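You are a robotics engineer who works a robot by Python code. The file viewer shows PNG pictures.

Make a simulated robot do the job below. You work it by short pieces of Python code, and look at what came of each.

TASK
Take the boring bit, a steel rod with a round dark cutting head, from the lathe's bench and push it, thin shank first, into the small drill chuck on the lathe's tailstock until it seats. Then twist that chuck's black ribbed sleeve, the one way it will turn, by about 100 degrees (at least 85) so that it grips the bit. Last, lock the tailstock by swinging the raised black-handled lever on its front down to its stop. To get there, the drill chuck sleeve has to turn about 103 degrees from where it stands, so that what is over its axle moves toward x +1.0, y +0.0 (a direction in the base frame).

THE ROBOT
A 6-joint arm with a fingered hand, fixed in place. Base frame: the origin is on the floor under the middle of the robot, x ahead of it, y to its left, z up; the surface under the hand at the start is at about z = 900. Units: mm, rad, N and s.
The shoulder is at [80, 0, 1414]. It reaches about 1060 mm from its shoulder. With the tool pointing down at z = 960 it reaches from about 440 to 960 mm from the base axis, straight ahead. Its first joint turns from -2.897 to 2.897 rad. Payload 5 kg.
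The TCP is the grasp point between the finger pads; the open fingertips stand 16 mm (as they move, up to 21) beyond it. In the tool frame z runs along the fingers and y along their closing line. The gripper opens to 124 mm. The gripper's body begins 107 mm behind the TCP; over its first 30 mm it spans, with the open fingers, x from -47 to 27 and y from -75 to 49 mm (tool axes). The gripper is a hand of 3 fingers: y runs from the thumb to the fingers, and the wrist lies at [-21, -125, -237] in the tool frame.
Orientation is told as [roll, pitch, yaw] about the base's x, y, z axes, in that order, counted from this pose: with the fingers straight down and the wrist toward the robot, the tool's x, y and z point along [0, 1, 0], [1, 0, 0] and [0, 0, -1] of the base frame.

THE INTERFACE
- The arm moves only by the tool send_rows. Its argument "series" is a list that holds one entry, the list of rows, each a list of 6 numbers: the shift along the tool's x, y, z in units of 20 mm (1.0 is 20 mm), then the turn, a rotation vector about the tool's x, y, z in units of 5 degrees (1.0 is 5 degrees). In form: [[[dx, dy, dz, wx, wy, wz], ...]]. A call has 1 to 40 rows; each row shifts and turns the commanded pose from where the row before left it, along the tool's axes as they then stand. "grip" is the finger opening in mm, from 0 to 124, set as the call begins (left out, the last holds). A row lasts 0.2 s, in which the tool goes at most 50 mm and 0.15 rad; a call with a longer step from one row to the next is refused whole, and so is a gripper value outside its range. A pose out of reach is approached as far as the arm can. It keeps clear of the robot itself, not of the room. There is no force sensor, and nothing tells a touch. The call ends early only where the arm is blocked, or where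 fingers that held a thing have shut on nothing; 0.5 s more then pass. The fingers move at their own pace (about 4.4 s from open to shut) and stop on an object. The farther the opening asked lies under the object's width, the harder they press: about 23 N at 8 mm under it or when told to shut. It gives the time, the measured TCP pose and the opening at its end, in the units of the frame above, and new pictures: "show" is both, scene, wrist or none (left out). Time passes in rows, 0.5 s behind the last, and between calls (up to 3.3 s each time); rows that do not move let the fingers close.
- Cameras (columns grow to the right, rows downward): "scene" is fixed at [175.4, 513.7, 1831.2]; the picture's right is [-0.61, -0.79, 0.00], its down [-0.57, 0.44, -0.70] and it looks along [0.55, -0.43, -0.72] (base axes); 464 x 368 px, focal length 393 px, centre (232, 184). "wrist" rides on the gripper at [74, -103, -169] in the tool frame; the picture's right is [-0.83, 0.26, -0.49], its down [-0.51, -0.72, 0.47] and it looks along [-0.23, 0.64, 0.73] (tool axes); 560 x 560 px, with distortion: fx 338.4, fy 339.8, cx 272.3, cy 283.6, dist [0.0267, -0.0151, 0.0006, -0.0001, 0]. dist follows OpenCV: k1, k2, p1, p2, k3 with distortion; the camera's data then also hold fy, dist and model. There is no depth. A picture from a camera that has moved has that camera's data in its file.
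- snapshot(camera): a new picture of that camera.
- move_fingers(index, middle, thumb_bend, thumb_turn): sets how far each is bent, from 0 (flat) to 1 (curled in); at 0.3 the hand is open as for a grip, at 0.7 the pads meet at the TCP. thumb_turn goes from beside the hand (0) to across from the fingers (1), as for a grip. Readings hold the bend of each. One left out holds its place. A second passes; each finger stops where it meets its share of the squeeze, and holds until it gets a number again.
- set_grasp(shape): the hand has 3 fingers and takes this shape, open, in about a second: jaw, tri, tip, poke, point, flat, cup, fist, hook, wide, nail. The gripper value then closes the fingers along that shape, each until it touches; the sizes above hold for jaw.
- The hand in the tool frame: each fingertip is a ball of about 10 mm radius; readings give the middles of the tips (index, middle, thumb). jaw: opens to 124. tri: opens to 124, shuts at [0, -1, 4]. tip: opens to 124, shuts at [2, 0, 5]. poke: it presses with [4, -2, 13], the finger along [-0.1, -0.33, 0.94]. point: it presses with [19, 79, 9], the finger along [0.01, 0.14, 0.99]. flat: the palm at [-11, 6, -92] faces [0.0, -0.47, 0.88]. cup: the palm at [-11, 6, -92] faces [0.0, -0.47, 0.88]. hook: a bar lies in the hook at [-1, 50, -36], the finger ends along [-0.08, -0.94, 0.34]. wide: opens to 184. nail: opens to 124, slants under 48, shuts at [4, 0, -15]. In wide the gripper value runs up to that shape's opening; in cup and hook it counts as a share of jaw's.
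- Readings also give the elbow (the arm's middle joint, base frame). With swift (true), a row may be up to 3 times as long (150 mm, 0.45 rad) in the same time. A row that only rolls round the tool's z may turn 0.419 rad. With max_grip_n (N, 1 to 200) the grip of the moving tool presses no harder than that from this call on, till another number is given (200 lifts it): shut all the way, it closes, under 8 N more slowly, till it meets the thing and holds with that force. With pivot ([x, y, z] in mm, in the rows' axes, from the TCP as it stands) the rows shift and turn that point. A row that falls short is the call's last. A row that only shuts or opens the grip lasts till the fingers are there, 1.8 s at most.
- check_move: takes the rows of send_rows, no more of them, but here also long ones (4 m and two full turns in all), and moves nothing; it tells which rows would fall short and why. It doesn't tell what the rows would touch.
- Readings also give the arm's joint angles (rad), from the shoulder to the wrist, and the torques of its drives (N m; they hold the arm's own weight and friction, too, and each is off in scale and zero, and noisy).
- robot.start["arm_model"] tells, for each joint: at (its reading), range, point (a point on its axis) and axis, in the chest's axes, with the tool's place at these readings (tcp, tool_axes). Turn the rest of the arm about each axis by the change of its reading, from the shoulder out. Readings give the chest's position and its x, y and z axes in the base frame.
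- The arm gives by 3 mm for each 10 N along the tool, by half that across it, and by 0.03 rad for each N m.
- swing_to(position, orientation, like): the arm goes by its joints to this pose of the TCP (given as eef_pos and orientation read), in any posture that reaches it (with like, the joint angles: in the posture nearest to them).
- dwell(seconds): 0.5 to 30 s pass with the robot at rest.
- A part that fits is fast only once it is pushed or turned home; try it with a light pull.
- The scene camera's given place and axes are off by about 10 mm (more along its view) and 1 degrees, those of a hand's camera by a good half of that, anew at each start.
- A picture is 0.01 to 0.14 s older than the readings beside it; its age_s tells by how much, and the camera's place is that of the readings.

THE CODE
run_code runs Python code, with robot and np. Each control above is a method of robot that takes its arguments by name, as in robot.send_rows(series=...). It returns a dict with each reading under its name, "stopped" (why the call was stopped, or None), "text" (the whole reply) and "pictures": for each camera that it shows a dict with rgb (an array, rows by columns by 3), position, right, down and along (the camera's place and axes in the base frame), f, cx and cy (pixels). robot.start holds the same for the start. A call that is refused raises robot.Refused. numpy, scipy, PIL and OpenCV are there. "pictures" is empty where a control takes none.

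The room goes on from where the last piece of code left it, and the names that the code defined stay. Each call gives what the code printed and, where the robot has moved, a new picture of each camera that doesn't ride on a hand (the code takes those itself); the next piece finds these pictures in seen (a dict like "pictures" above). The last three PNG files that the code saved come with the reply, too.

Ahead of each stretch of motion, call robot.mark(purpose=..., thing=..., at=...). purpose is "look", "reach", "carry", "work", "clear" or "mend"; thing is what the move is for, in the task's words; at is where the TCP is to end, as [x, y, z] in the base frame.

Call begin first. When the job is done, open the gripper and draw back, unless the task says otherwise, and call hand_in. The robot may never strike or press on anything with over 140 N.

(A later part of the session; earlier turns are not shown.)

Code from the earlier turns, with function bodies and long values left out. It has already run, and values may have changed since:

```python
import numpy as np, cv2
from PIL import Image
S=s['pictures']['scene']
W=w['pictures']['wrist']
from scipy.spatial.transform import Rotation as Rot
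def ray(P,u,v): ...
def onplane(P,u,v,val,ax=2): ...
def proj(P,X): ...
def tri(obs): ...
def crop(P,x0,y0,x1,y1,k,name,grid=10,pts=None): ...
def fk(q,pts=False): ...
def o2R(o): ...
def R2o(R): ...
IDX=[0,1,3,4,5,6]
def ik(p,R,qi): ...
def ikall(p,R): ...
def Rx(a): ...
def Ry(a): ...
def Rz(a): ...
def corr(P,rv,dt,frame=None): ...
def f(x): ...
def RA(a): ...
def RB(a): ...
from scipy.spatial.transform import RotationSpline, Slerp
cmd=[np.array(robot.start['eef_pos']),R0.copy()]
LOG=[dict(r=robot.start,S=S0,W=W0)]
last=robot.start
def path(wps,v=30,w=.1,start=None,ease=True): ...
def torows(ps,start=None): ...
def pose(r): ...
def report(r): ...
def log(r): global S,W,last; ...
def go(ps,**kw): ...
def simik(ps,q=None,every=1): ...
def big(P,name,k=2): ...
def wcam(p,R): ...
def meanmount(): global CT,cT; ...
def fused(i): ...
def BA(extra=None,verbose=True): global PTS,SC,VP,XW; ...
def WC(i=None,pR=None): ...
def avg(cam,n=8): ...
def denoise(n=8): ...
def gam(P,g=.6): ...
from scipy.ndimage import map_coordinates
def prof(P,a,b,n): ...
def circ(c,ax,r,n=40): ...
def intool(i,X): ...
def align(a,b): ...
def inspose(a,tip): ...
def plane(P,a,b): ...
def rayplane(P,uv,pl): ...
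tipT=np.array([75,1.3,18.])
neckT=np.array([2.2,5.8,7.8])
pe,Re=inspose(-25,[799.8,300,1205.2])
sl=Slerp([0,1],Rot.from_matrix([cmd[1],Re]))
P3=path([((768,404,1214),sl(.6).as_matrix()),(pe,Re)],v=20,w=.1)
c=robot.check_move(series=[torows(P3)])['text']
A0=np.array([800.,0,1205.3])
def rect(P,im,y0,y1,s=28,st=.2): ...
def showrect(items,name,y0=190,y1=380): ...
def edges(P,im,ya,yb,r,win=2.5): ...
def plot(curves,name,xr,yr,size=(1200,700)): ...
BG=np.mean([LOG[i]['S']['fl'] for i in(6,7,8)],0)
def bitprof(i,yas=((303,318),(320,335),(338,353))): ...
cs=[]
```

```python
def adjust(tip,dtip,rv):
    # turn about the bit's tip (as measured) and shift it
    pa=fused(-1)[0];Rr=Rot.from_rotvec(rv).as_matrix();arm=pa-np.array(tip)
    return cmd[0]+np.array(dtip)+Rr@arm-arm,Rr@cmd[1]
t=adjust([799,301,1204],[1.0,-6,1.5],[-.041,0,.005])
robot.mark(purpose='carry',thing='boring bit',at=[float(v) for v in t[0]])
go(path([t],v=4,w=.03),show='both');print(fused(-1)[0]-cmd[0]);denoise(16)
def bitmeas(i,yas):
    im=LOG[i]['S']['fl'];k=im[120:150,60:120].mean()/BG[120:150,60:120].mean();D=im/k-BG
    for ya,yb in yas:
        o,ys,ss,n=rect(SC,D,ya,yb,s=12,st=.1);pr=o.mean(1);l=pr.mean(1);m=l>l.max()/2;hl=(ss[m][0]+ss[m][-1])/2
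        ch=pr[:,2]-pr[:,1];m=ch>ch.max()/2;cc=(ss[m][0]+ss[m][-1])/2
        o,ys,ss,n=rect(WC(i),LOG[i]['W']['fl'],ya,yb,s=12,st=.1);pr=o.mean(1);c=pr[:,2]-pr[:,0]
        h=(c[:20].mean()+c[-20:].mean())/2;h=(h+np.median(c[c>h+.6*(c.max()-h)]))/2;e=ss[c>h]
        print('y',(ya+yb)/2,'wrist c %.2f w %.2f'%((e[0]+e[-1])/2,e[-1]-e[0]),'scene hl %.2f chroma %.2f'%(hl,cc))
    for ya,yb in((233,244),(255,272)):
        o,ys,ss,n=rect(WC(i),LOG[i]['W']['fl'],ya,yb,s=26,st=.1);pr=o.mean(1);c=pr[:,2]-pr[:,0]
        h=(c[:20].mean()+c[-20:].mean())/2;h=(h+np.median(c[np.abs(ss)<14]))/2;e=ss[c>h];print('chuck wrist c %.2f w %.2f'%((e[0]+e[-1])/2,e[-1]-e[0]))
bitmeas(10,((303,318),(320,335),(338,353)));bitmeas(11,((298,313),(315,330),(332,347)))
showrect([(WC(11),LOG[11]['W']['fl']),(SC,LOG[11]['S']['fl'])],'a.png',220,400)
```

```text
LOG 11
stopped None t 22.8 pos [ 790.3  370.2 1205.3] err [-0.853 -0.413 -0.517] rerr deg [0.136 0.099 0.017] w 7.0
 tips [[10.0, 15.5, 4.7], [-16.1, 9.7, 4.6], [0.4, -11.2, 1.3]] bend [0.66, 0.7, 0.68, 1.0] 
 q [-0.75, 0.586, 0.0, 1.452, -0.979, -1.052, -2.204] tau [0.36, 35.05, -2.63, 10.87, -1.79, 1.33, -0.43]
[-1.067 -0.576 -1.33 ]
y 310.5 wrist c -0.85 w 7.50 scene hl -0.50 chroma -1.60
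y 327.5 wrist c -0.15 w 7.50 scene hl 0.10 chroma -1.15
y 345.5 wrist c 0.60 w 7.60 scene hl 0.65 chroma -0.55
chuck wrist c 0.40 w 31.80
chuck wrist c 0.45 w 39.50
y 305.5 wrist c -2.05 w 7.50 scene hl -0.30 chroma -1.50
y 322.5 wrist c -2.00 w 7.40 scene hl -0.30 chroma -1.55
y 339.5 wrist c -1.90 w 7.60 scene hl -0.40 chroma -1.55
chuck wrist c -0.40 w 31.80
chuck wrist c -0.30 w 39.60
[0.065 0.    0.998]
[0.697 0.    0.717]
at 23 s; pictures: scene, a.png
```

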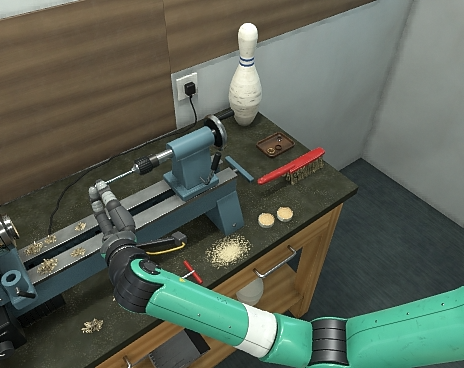

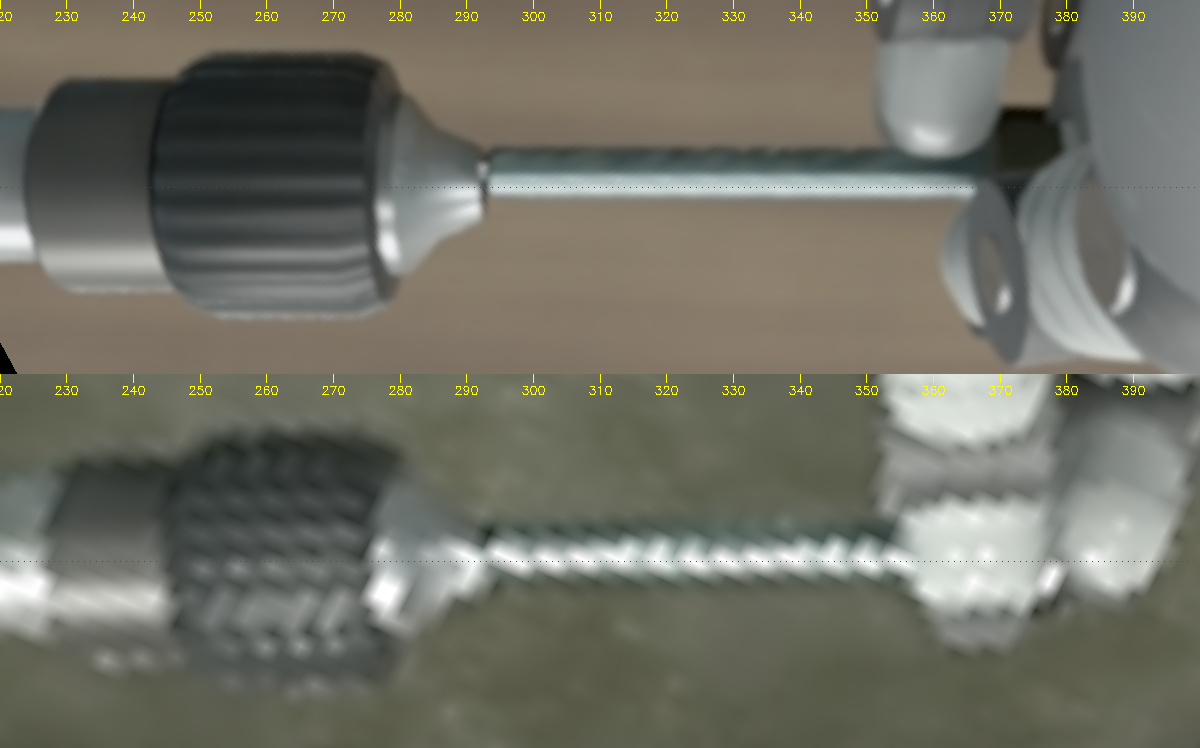

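```python
go([(cmd[0]+[0,0,1.3],cmd[1])],show='both');print(fused(-1)[0]-cmd[0]);denoise(12)
bitmeas(12,((298,313),(315,330),(332,347)))
showrect([(WC(12),LOG[12]['W']['fl']),(SC,LOG[12]['S']['fl'])],'a.png',220,400)
```

```text
LOG 12
stopped None t 23.3 pos [ 789.3  370.5 1207.6] err [-1.853 -0.113  0.483] rerr deg [0.136 0.099 0.075] w 7.0
 tips [[10.0, 15.5, 4.7], [-16.1, 9.7, 4.6], [0.4, -11.2, 1.3]] bend [0.66, 0.7, 0.68, 1.0] 
 q [-0.752, 0.588, 0.0, 1.454, -0.977, -1.056, -2.208] tau [0.11, 36.98, -1.34, 9.64, -1.59, 1.3, -0.39]
[-1.807  0.326 -0.794]
y 305.5 wrist c -0.35 w 7.50 scene hl 0.85 chroma -0.30
y 322.5 wrist c -0.25 w 7.50 scene hl 1.15 chroma -0.20
y 339.5 wrist c -0.20 w 7.60 scene hl 1.05 chroma -0.10
chuck wrist c -0.45 w 31.90
chuck wrist c -0.40 w 39.60
[0.075 0.    0.997]
[0.697 0.    0.717]
at 23 s; pictures: scene, a.png
```

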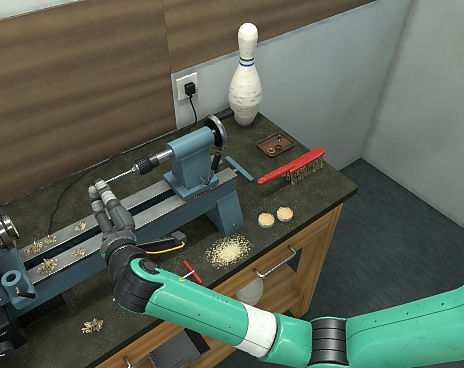

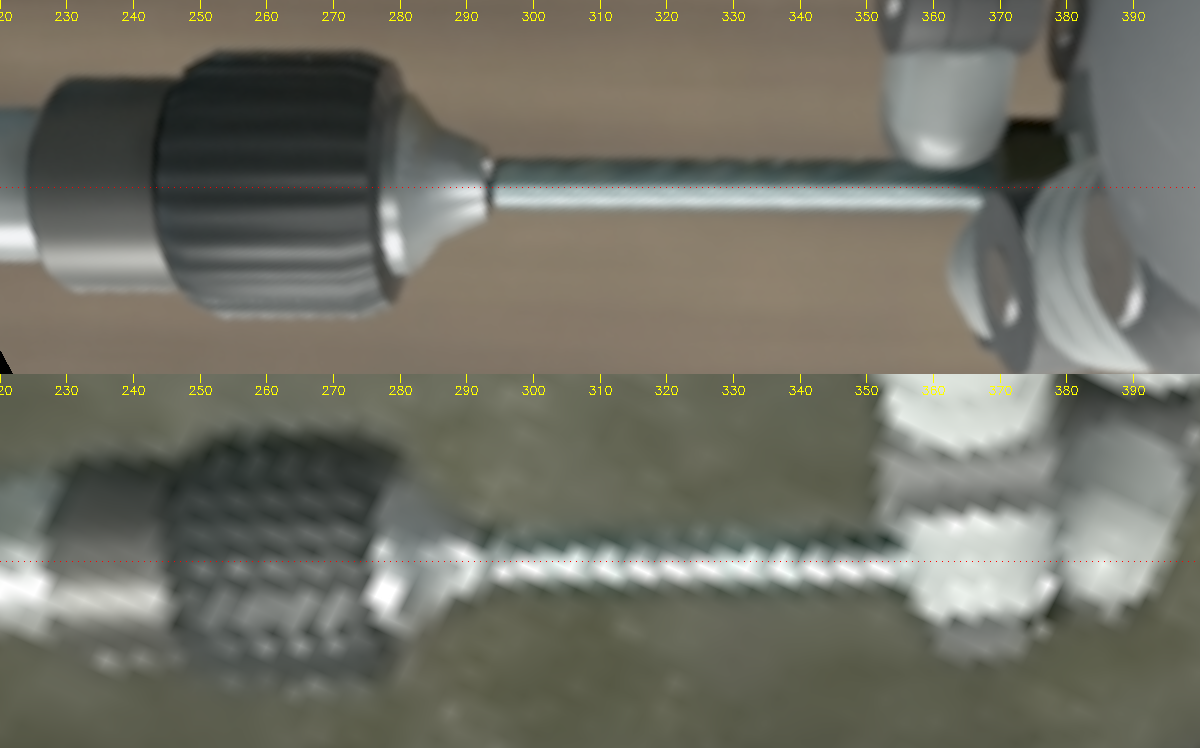

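```python
robot.mark(purpose='work',thing='boring bit into the drill chuck',at=[float(v) for v in cmd[0]+[0,-30,0]])
go([(cmd[0]+[0,-d,0],cmd[1]) for d in (1,2.5,4,6)],show='both');print(fused(-1)[0]-cmd[0]);denoise(8)
bitmeas(13,((298,313),(315,330),(330,342)))
showrect([(WC(12),LOG[12]['W']['fl']),(WC(13),LOG[13]['W']['fl']),(SC,LOG[13]['S']['fl'])],'a.png',220,400)
```

```text
LOG 13
stopped None t 24.4 pos [ 790.1  365.  1206.3] err [-1.053  0.387 -0.817] rerr deg [0.208 0.104 0.091] w 7.0
 tips [[10.0, 15.5, 4.7], [-16.1, 9.7, 4.6], [0.4, -11.2, 1.3]] bend [0.66, 0.7, 0.68, 1.0] 
 q [-0.745, 0.581, 0.0, 1.47, -0.969, -1.056, -2.218] tau [0.86, 35.83, -1.78, 10.2, -1.86, 1.51, -0.42]
[-1.085  0.807 -0.368]
y 305.5 wrist c -0.10 w 7.40 scene hl 1.55 chroma 0.15
y 322.5 wrist c -0.00 w 7.60 scene hl 1.40 chroma 0.30
y 336.0 wrist c 0.15 w 7.70 scene hl 1.65 chroma 0.55
chuck wrist c -0.60 w 31.80
chuck wrist c -0.55 w 39.50
[0.075 0.    0.997]
[0.076 0.    0.997]
[0.697 0.    0.717]
at 24 s; pictures: scene, a.png
```

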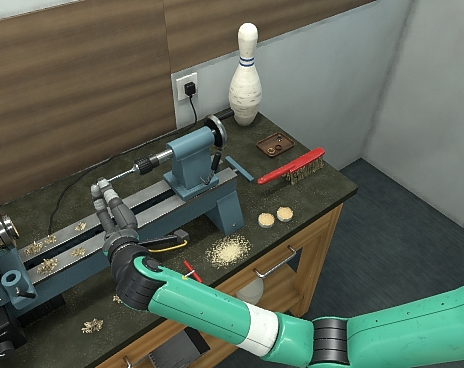

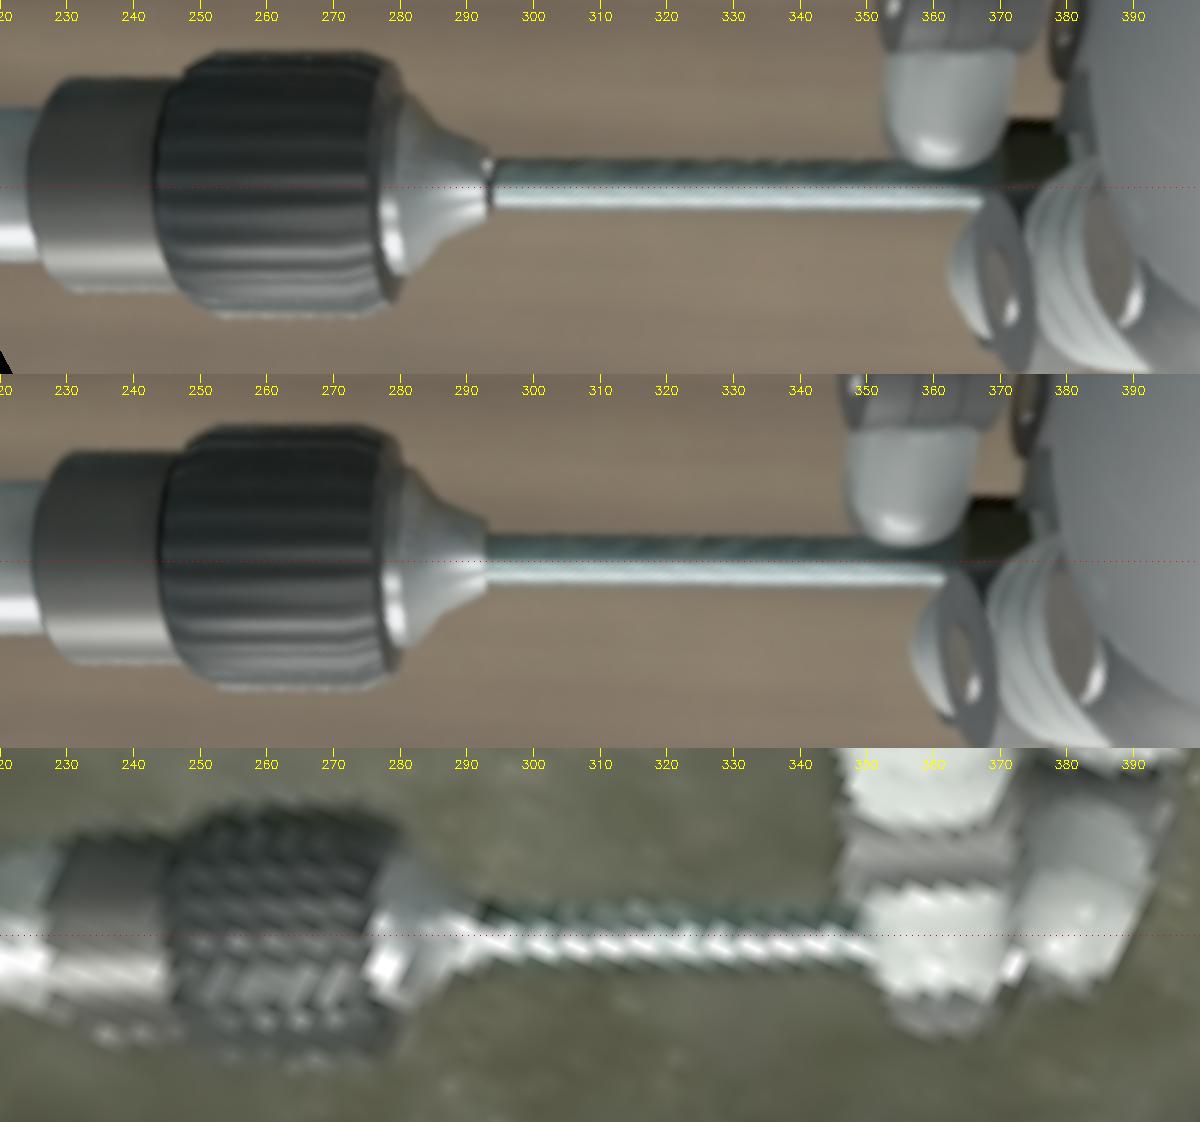

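```python
go([(cmd[0]+np.array([-.2,-17,-.4])*d,cmd[1]) for d in (.15,.35,.55,.75,.9,1)],show='both');print(fused(-1)[0]-cmd[0]);denoise(8)
bitmeas(14,((298,310),(312,324)))
showrect([(WC(13),LOG[13]['W']['fl']),(WC(14),LOG[14]['W']['fl']),(SC,LOG[14]['S']['fl'])],'a.png',220,400)
```

```text
LOG 14
stopped None t 25.9 pos [ 788.9  346.3 1207.6] err [-2.053 -1.313  0.883] rerr deg [ 0.164  0.043 -0.034] w 7.0
 tips [[9.1, 16.4, 5.5], [-16.1, 9.7, 4.6], [0.3, -11.9, 2.9]] bend [0.66, 0.7, 0.68, 1.0] 
 q [-0.723, 0.552, 0.0, 1.518, -0.942, -1.051, -2.25] tau [0.35, 35.47, -2.3, 9.91, -1.8, 1.65, -0.51]
[-2.016 -1.128 -0.1  ]
y 304.0 wrist c -0.00 w 7.60 scene hl 0.80 chroma 0.10
y 318.0 wrist c 0.10 w 7.60 scene hl 0.95 chroma -0.30
chuck wrist c 0.15 w 31.90
chuck wrist c 0.15 w 39.70
[0.076 0.    0.997]
[0.075 0.    0.997]
[0.697 0.    0.717]
at 26 s; pictures: scene, a.png
```

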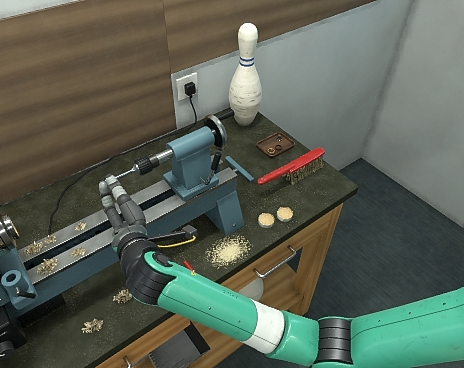

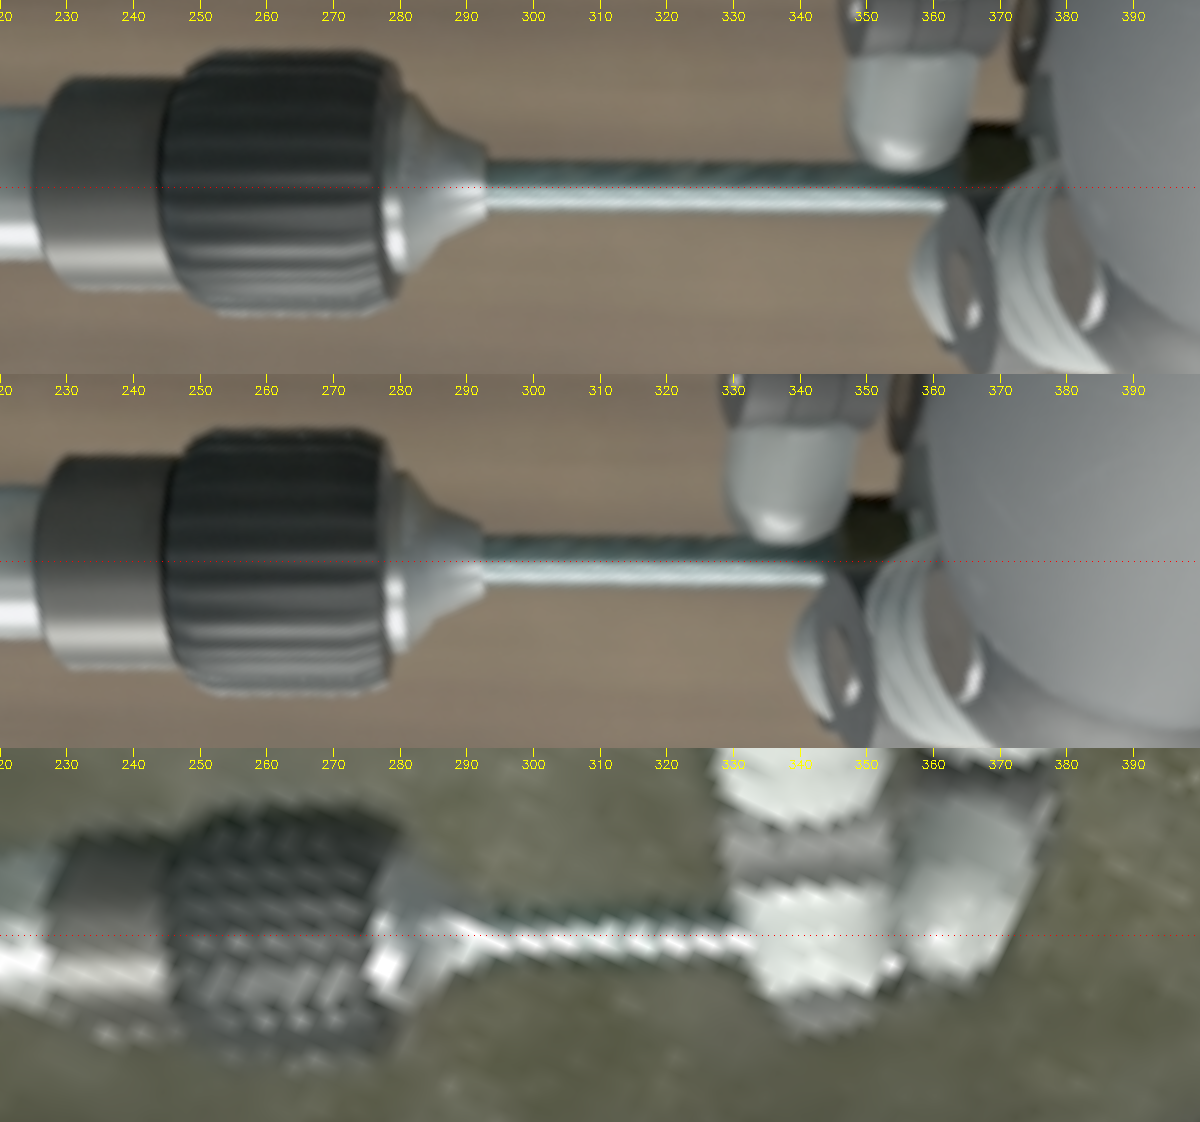

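```python
def push(d,dx=0,dz=0,**kw):
    go([(cmd[0]+np.array([dx,-d,dz])*k,cmd[1]) for k in (.35,.7,1)],show='both',**kw);print(fused(-1)[0]-cmd[0]);denoise(8);i=len(LOG)-1
    bitmeas(i,((297,308),))
    showrect([(WC(i-1),LOG[i-1]['W']['fl']),(WC(i),LOG[i]['W']['fl']),(SC,LOG[i-1]['S']['fl']),(SC,LOG[i]['S']['fl'])],'a.png',220,400)
push(6,dx=.3)
```

```text
LOG 15
stopped None t 27.0 pos [ 788.7  345.2 1206.6] err [-2.553  3.587 -0.117] rerr deg [ 0.249 -0.122  0.498] w 5.4
 tips [[8.9, 15.9, 6.1], [-16.4, 9.6, 4.3], [-1.3, -10.7, 2.9]] bend [0.65, 0.7, 0.68, 1.0] 
 q [-0.719, 0.545, 0.0, 1.531, -0.934, -1.045, -2.258] tau [4.41, 31.89, -2.06, 10.54, -3.21, -0.28, -0.18]
[-2.561  3.629 -0.35 ]
y 302.5 wrist c -0.15 w 7.50 scene hl 0.85 chroma -0.40
chuck wrist c 0.20 w 31.80
chuck wrist c 0.25 w 39.50
[0.075 0.    0.997]
[0.071 0.    0.997]
[0.697 0.    0.717]
[0.697 0.    0.717]
at 27 s; pictures: scene, a.png
```

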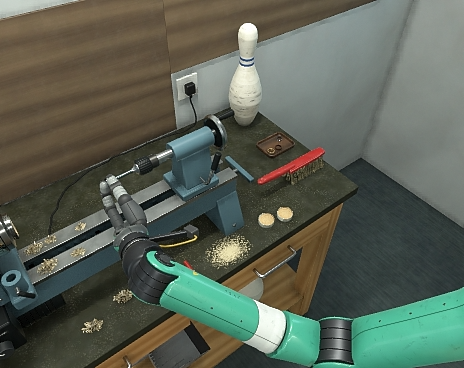

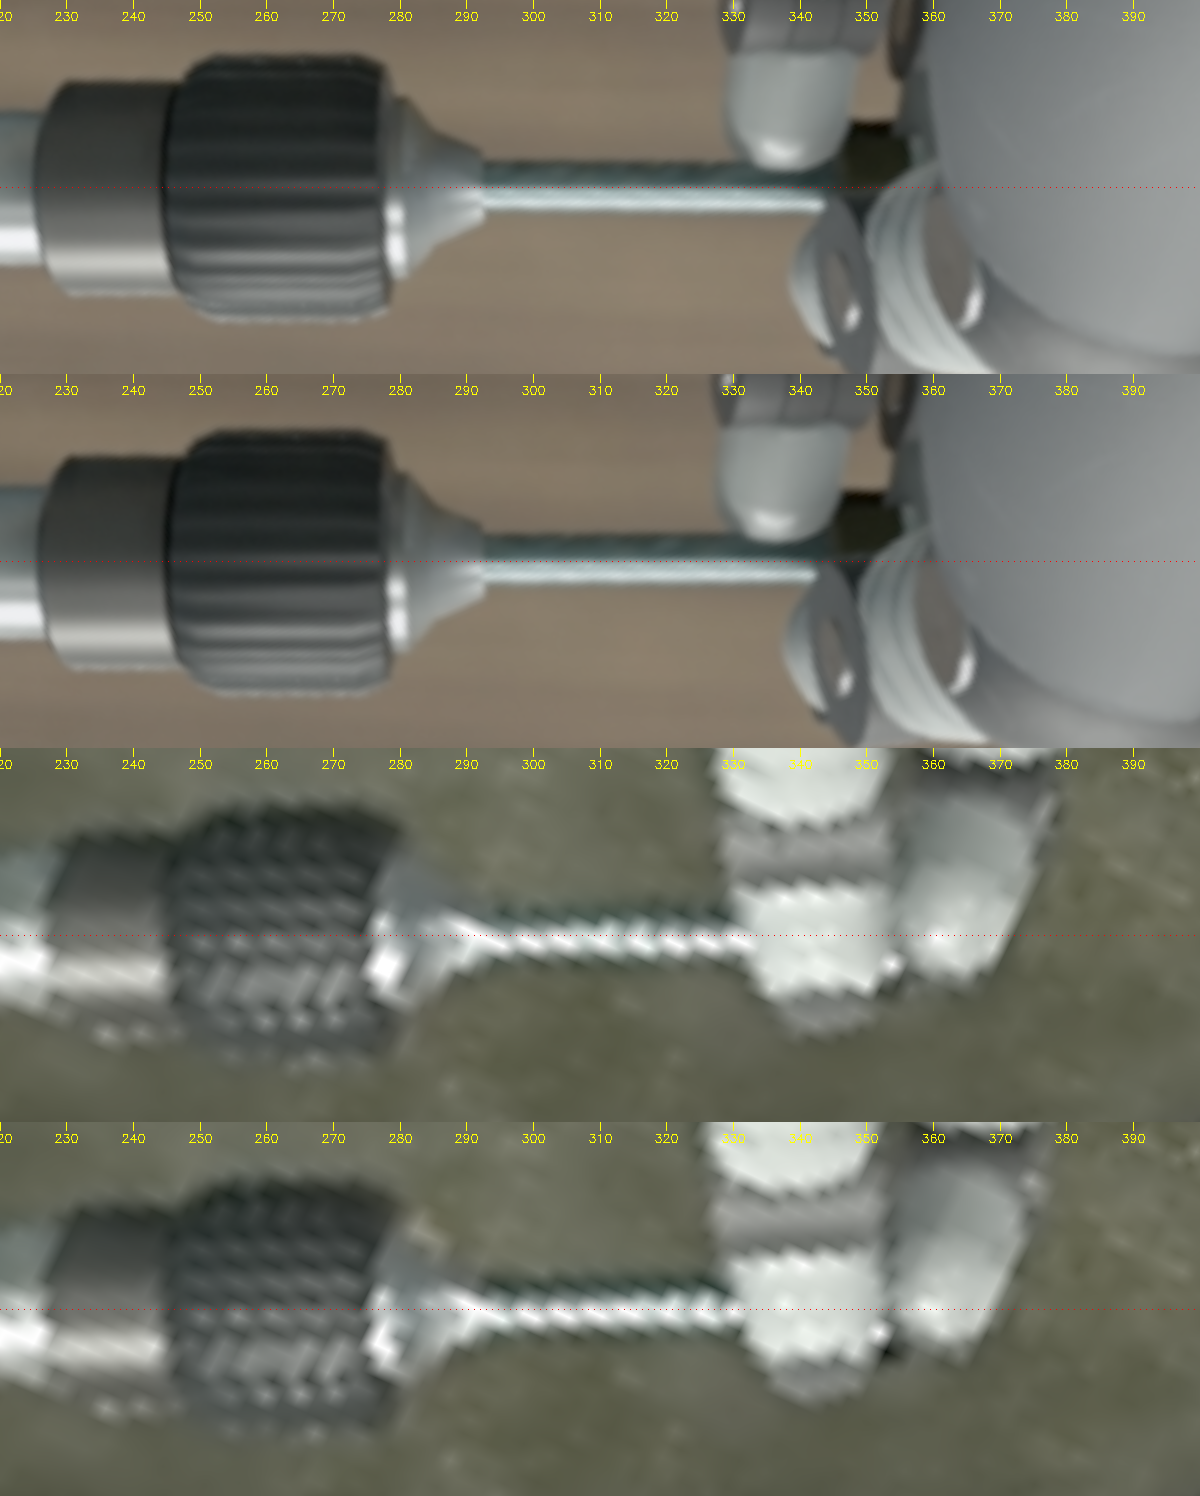

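```python
def jac(q):
    p,R=fk(q);J=[]
    for i in IDX:
        q2=np.array(q,float);q2[i]+=1e-5;p2,R2=fk(q2);J.append(np.r_[(p2-p)/1e-2,Rot.from_matrix(R2@R.T).as_rotvec()/1e-5])
    return np.array(J).T
def force(i,refs):
    q=np.array(LOG[i]['r']['joint angles']);dt=(np.array(LOG[i]['r']['joint torques'])-np.mean([LOG[j]['r']['joint torques'] for j in refs],0))[IDX]
    w=1/np.array([.4,.8,.4,.15,.15,.1]);J=jac(q)[:3]
    F=np.linalg.lstsq(J.T*w[:,None],dt*w,rcond=None)[0];return F,(J.T@F-dt)
print(force(15,[13,14]))
ims=[]
for i in (9,14,15):
    crop(gam(LOG[i]['S']),90,105,250,215,4,'t.png');ims.append(np.array(Image.open('t.png')))
d=np.abs(LOG[15]['S']['fl']-LOG[14]['S']['fl']).mean(2)
Image.fromarray(np.vstack(ims)).save('a.png');Image.fromarray(np.clip(d*6,0,255).astype(np.uint8)).resize((928,736)).save('b.png')
ims=[]
for i in (12,14,15):
    crop(gam(LOG[i]['W']),60,230,320,390,4,'t.png');ims.append(np.array(Image.open('t.png')))
Image.fromarray(np.vstack(ims)).save('t.png')
```

```text
(array([-6.121, -8.428, -0.621]), array([ 0.063,  1.203,  0.508,  0.252, -0.089,  0.124]))
at 27 s; pictures: a.png, b.png, t.png
```

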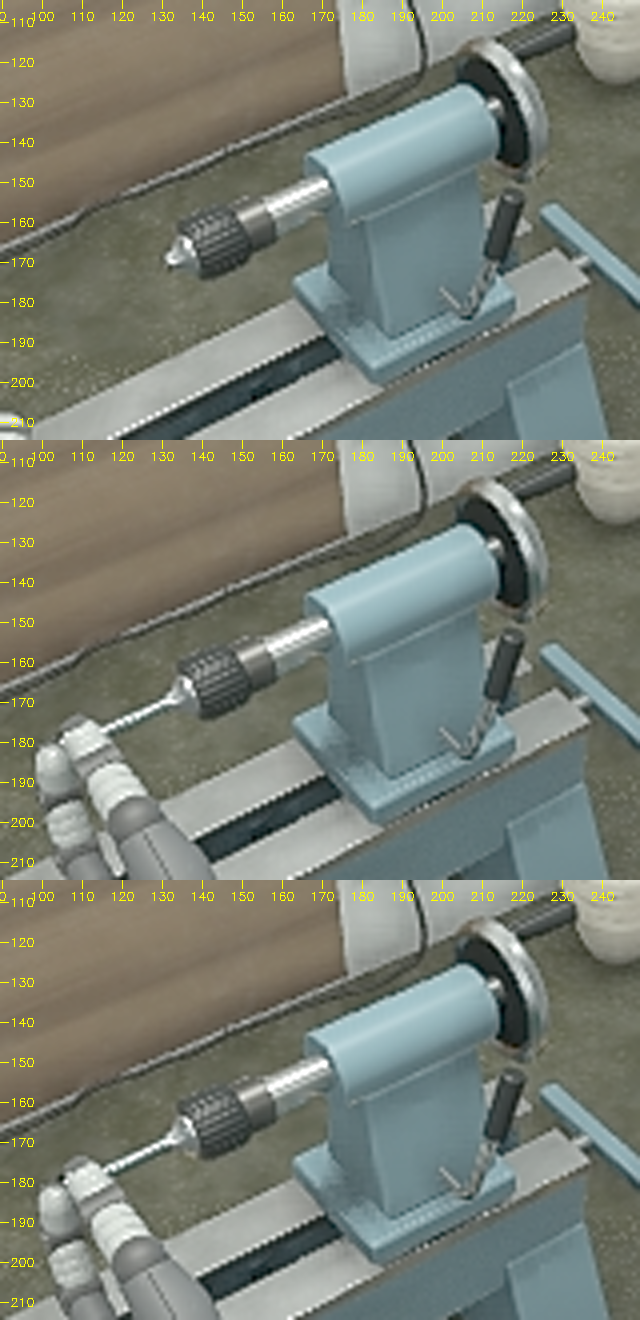

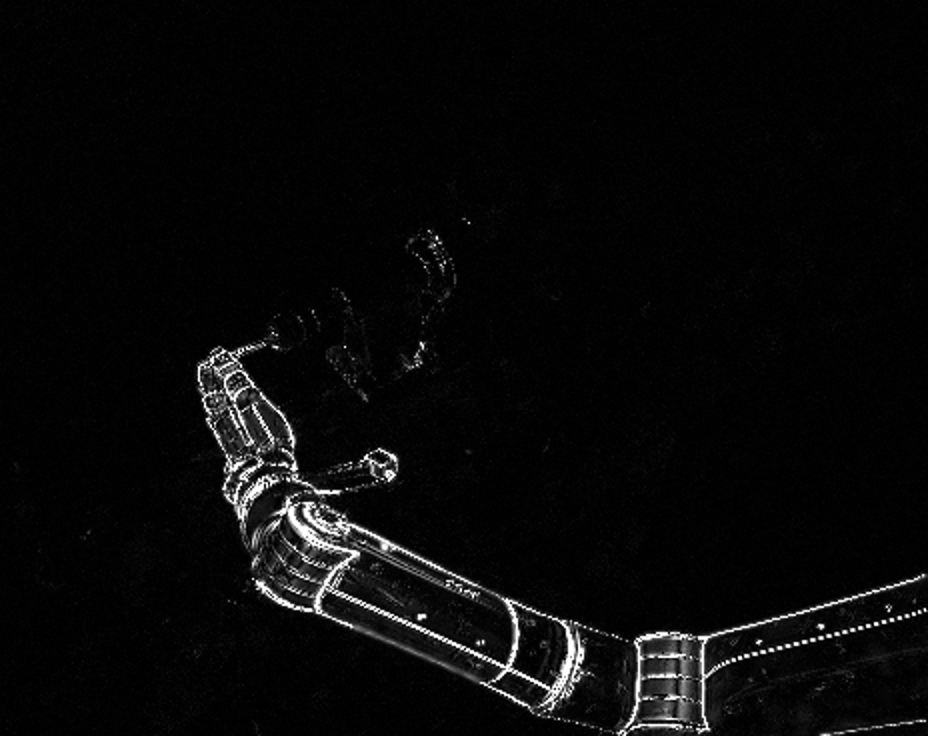

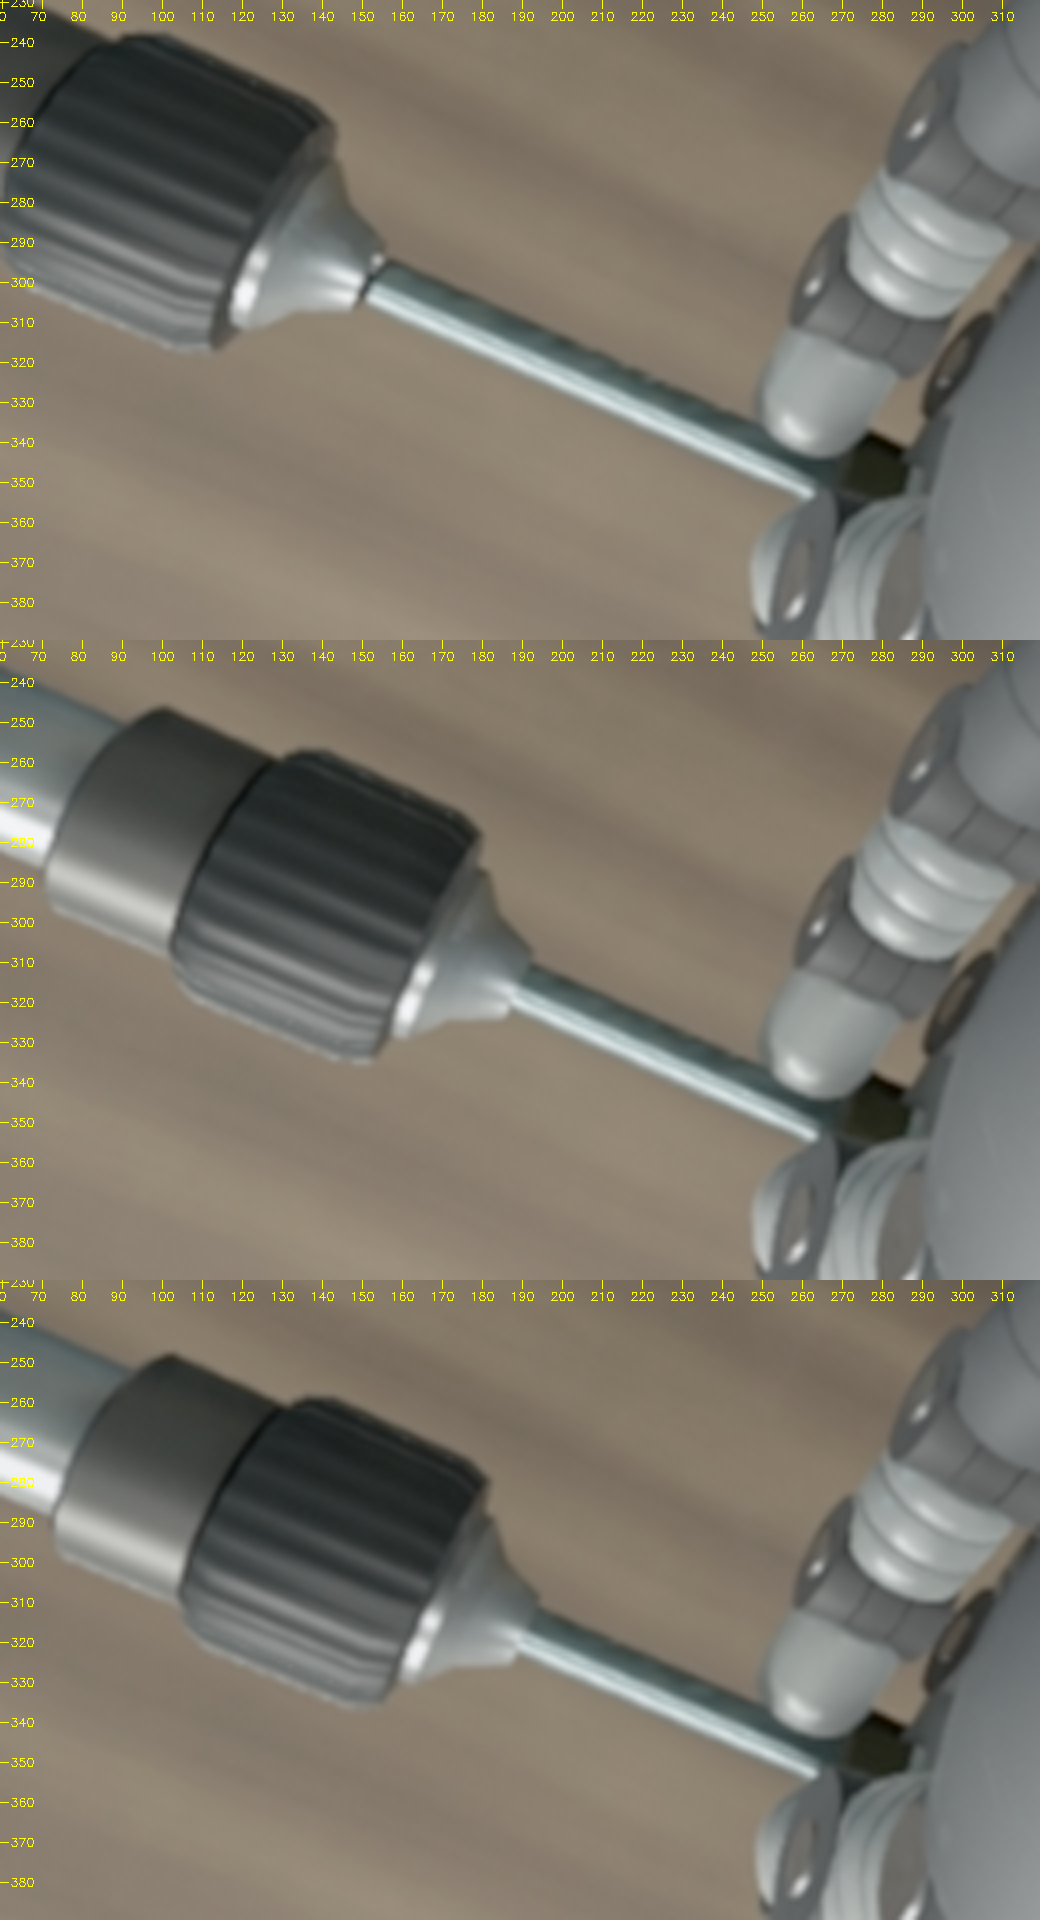

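```python
push(3.5,dx=1.0)
print(force(16,[13,14]))
def shift(i,j,box):
    x0,y0,x1,y1=box;a=LOG[i]['S']['fl'].mean(2).astype(np.float32)[y0:y1,x0:x1];b=LOG[j]['S']['fl'].mean(2).astype(np.float32)[y0:y1,x0:x1]
    return cv2.findTransformECC(a,b,np.eye(2,3,dtype=np.float32),cv2.MOTION_TRANSLATION,(3,100,1e-6),None,3)[1][:,2]
for j in(14,15,16):print(j,shift(9,j,(140,140,180,172)))
```

```text
LOG 16
stopped None t 27.9 pos [ 790.2  342.1 1206.8] err [-2.053  3.987  0.083] rerr deg [ 0.298 -0.118  0.509] w 5.0
 tips [[8.9, 15.9, 6.1], [-15.6, 10.1, 4.3], [-1.3, -10.7, 2.9]] bend [0.65, 0.7, 0.68, 1.0] 
 q [-0.714, 0.541, 0.0, 1.536, -0.927, -1.042, -2.264] tau [5.13, 32.04, -2.3, 11.56, -3.27, -0.44, -0.15]
[-2.653  3.925 -0.611]
y 302.5 wrist c -0.05 w 7.50 scene hl 0.85 chroma -0.10
chuck wrist c 0.30 w 31.80
chuck wrist c 0.30 w 39.60
[0.071 0.    0.997]
[0.071 0.    0.997]
[0.697 0.    0.717]
[0.697 0.    0.717]
(array([-6.774, -9.521, -0.083]), array([-0.08 ,  1.204, -0.083,  0.052, -0.053,  0.131]))
14 [-0.004  0.003]
15 [ 0.037 -0.013]
16 [ 1.203 -0.565]
at 28 s; pictures: scene, a.png
```

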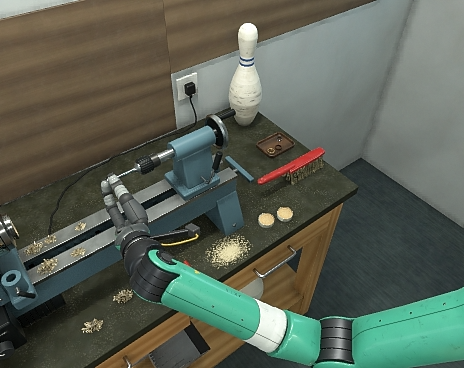

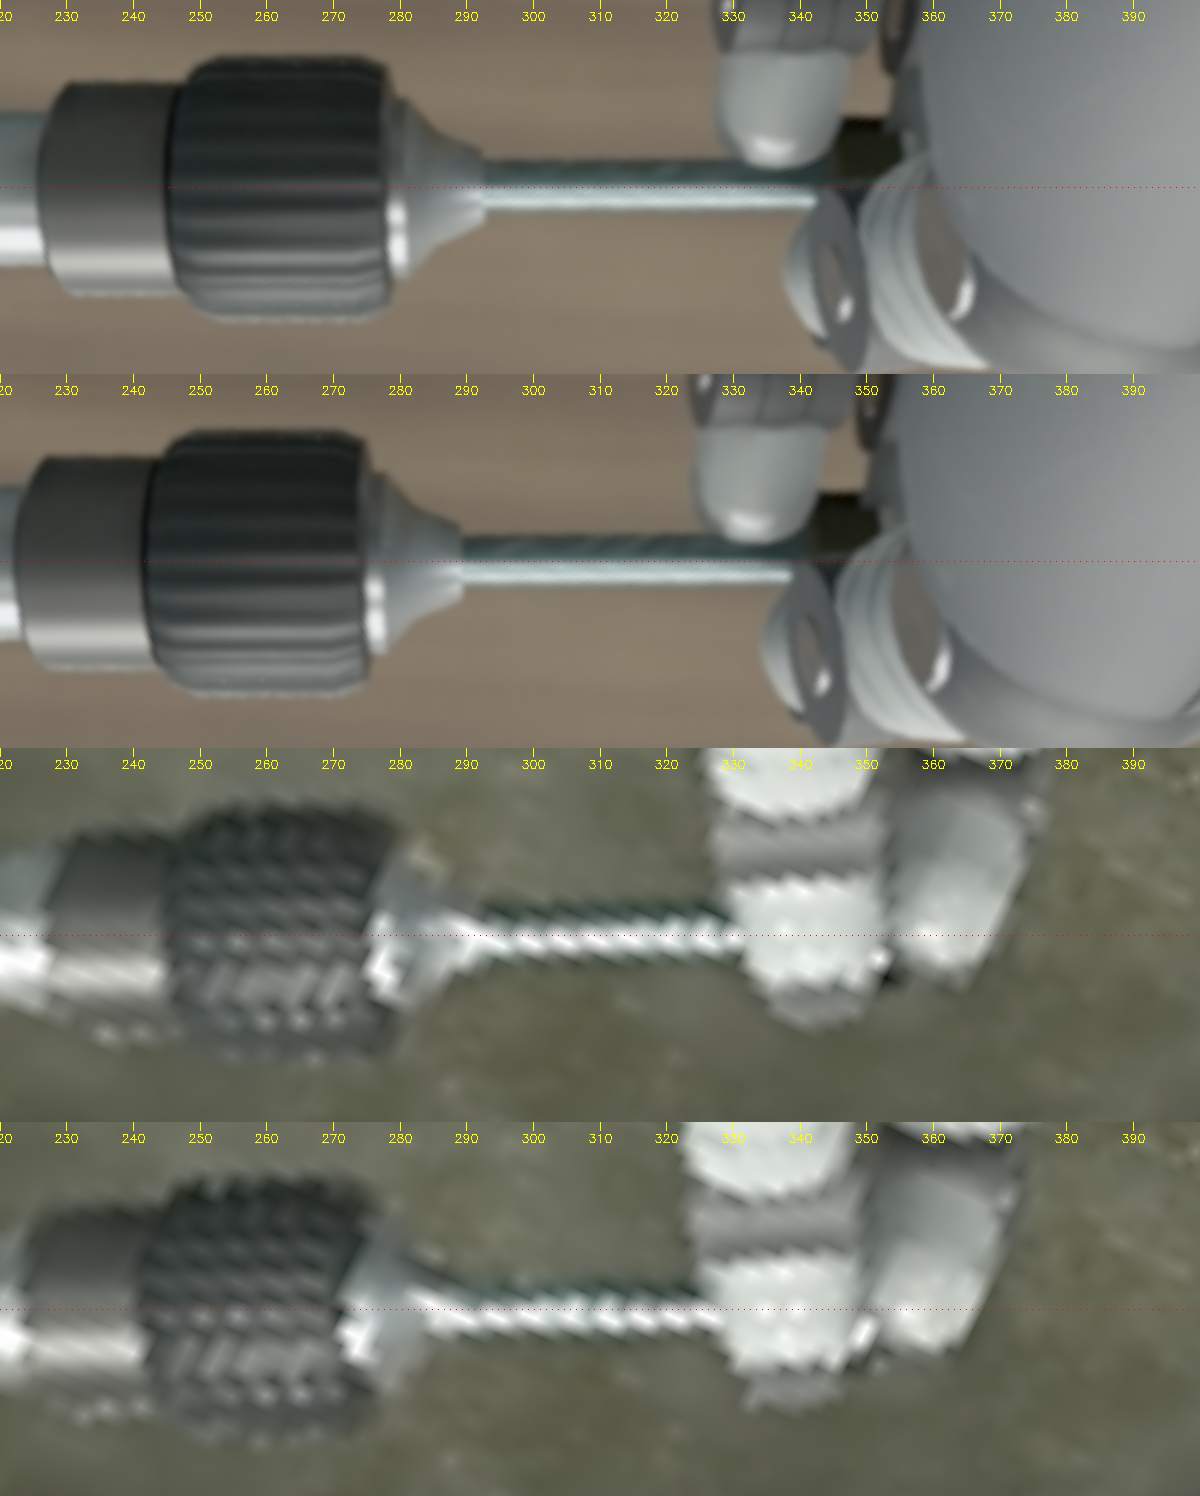

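```python
print(jac(np.array(last['joint angles'])))
for i in(13,14,15,16): print(i);bitmeas(i,((295,305),(305,315),(313,323)))
go([(cmd[0]+[.8,0,0],cmd[1]),(cmd[0]+[1.6,0,0],cmd[1])],show='both');print(fused(-1)[0]-cmd[0]);denoise(8)
print(force(17,[13,14]),shift(9,17,(140,140,180,172)));bitmeas(17,((295,305),(305,315),(313,323)))
i=17;showrect([(WC(i-1),LOG[i-1]['W']['fl']),(WC(i),LOG[i]['W']['fl']),(SC,LOG[i-1]['S']['fl']),(SC,LOG[i]['S']['fl'])],'a.png',220,400)
```

```text
[[ 0.342  0.156 -0.097  0.013  0.041 -0.008]
 [-0.71   0.135 -0.084  0.138  0.187 -0.041]
 [ 0.     0.761  0.513 -0.181  0.183 -0.024]
 [-0.     0.655  0.655  0.661  0.1    0.976]
 [-0.    -0.756 -0.756  0.573 -0.708 -0.068]
 [-1.     0.    -0.     0.485  0.7   -0.209]]
13
y 300.0 wrist c -0.15 w 7.50 scene hl 1.30 chroma -0.00
y 310.0 wrist c -0.10 w 7.40 scene hl 1.60 chroma 0.20
y 318.0 wrist c -0.00 w 7.40 scene hl 1.35 chroma 0.25
chuck wrist c -0.60 w 31.80
chuck wrist c -0.55 w 39.50
14
y 300.0 wrist c -0.05 w 7.50 scene hl 0.95 chroma -0.05
y 310.0 wrist c -0.00 w 7.60 scene hl 0.70 chroma 0.05
y 318.0 wrist c 0.10 w 7.60 scene hl 1.00 chroma -0.30
chuck wrist c 0.15 w 31.90
chuck wrist c 0.15 w 39.70
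15
y 300.0 wrist c -0.15 w 7.50 scene hl 0.90 chroma -0.40
y 310.0 wrist c -0.20 w 7.60 scene hl 0.65 chroma -0.55
y 318.0 wrist c -0.20 w 7.60 scene hl 0.40 chroma -0.75
chuck wrist c 0.20 w 31.80
chuck wrist c 0.25 w 39.50
16
y 300.0 wrist c -0.05 w 7.50 scene hl 1.00 chroma -0.10
y 310.0 wrist c -0.10 w 7.60 scene hl 1.00 chroma -0.15
y 318.0 wrist c -0.10 w 7.60 scene hl 1.20 chroma -0.10
chuck wrist c 0.30 w 31.80
chuck wrist c 0.30 w 39.60
LOG 17
stopped None t 28.5 pos [ 791.6  342.1 1206.2] err [-2.253  3.987 -0.517] rerr deg [ 0.294 -0.061  0.509] w 5.0
 tips [[8.9, 15.9, 6.1], [-15.6, 10.3, 4.2], [-1.3, -10.7, 2.9]] bend [0.65, 0.7, 0.68, 1.0] 
 q [-0.712, 0.543, 0.0, 1.534, -0.925, -1.042, -2.264] tau [4.45, 33.78, -2.73, 11.58, -3.57, -0.05, -0.19]
[-2.879  3.837 -0.596]
(array([-6.658, -8.732,  1.264]), array([ 0.094,  0.617,  0.506,  0.218, -0.043,  0.105])) [ 1.314 -0.612]
y 300.0 wrist c -0.10 w 7.40 scene hl 1.25 chroma 0.30
y 310.0 wrist c -0.10 w 7.60 scene hl 1.60 chroma 0.40
y 318.0 wrist c -0.10 w 7.60 scene hl 1.50 chroma 0.20
chuck wrist c 0.05 w 31.70
chuck wrist c 0.05 w 39.50
[0.071 0.    0.997]
[0.072 0.    0.997]
[0.697 0.    0.717]
[0.697 0.    0.717]
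at 28 s; pictures: scene, a.png
```

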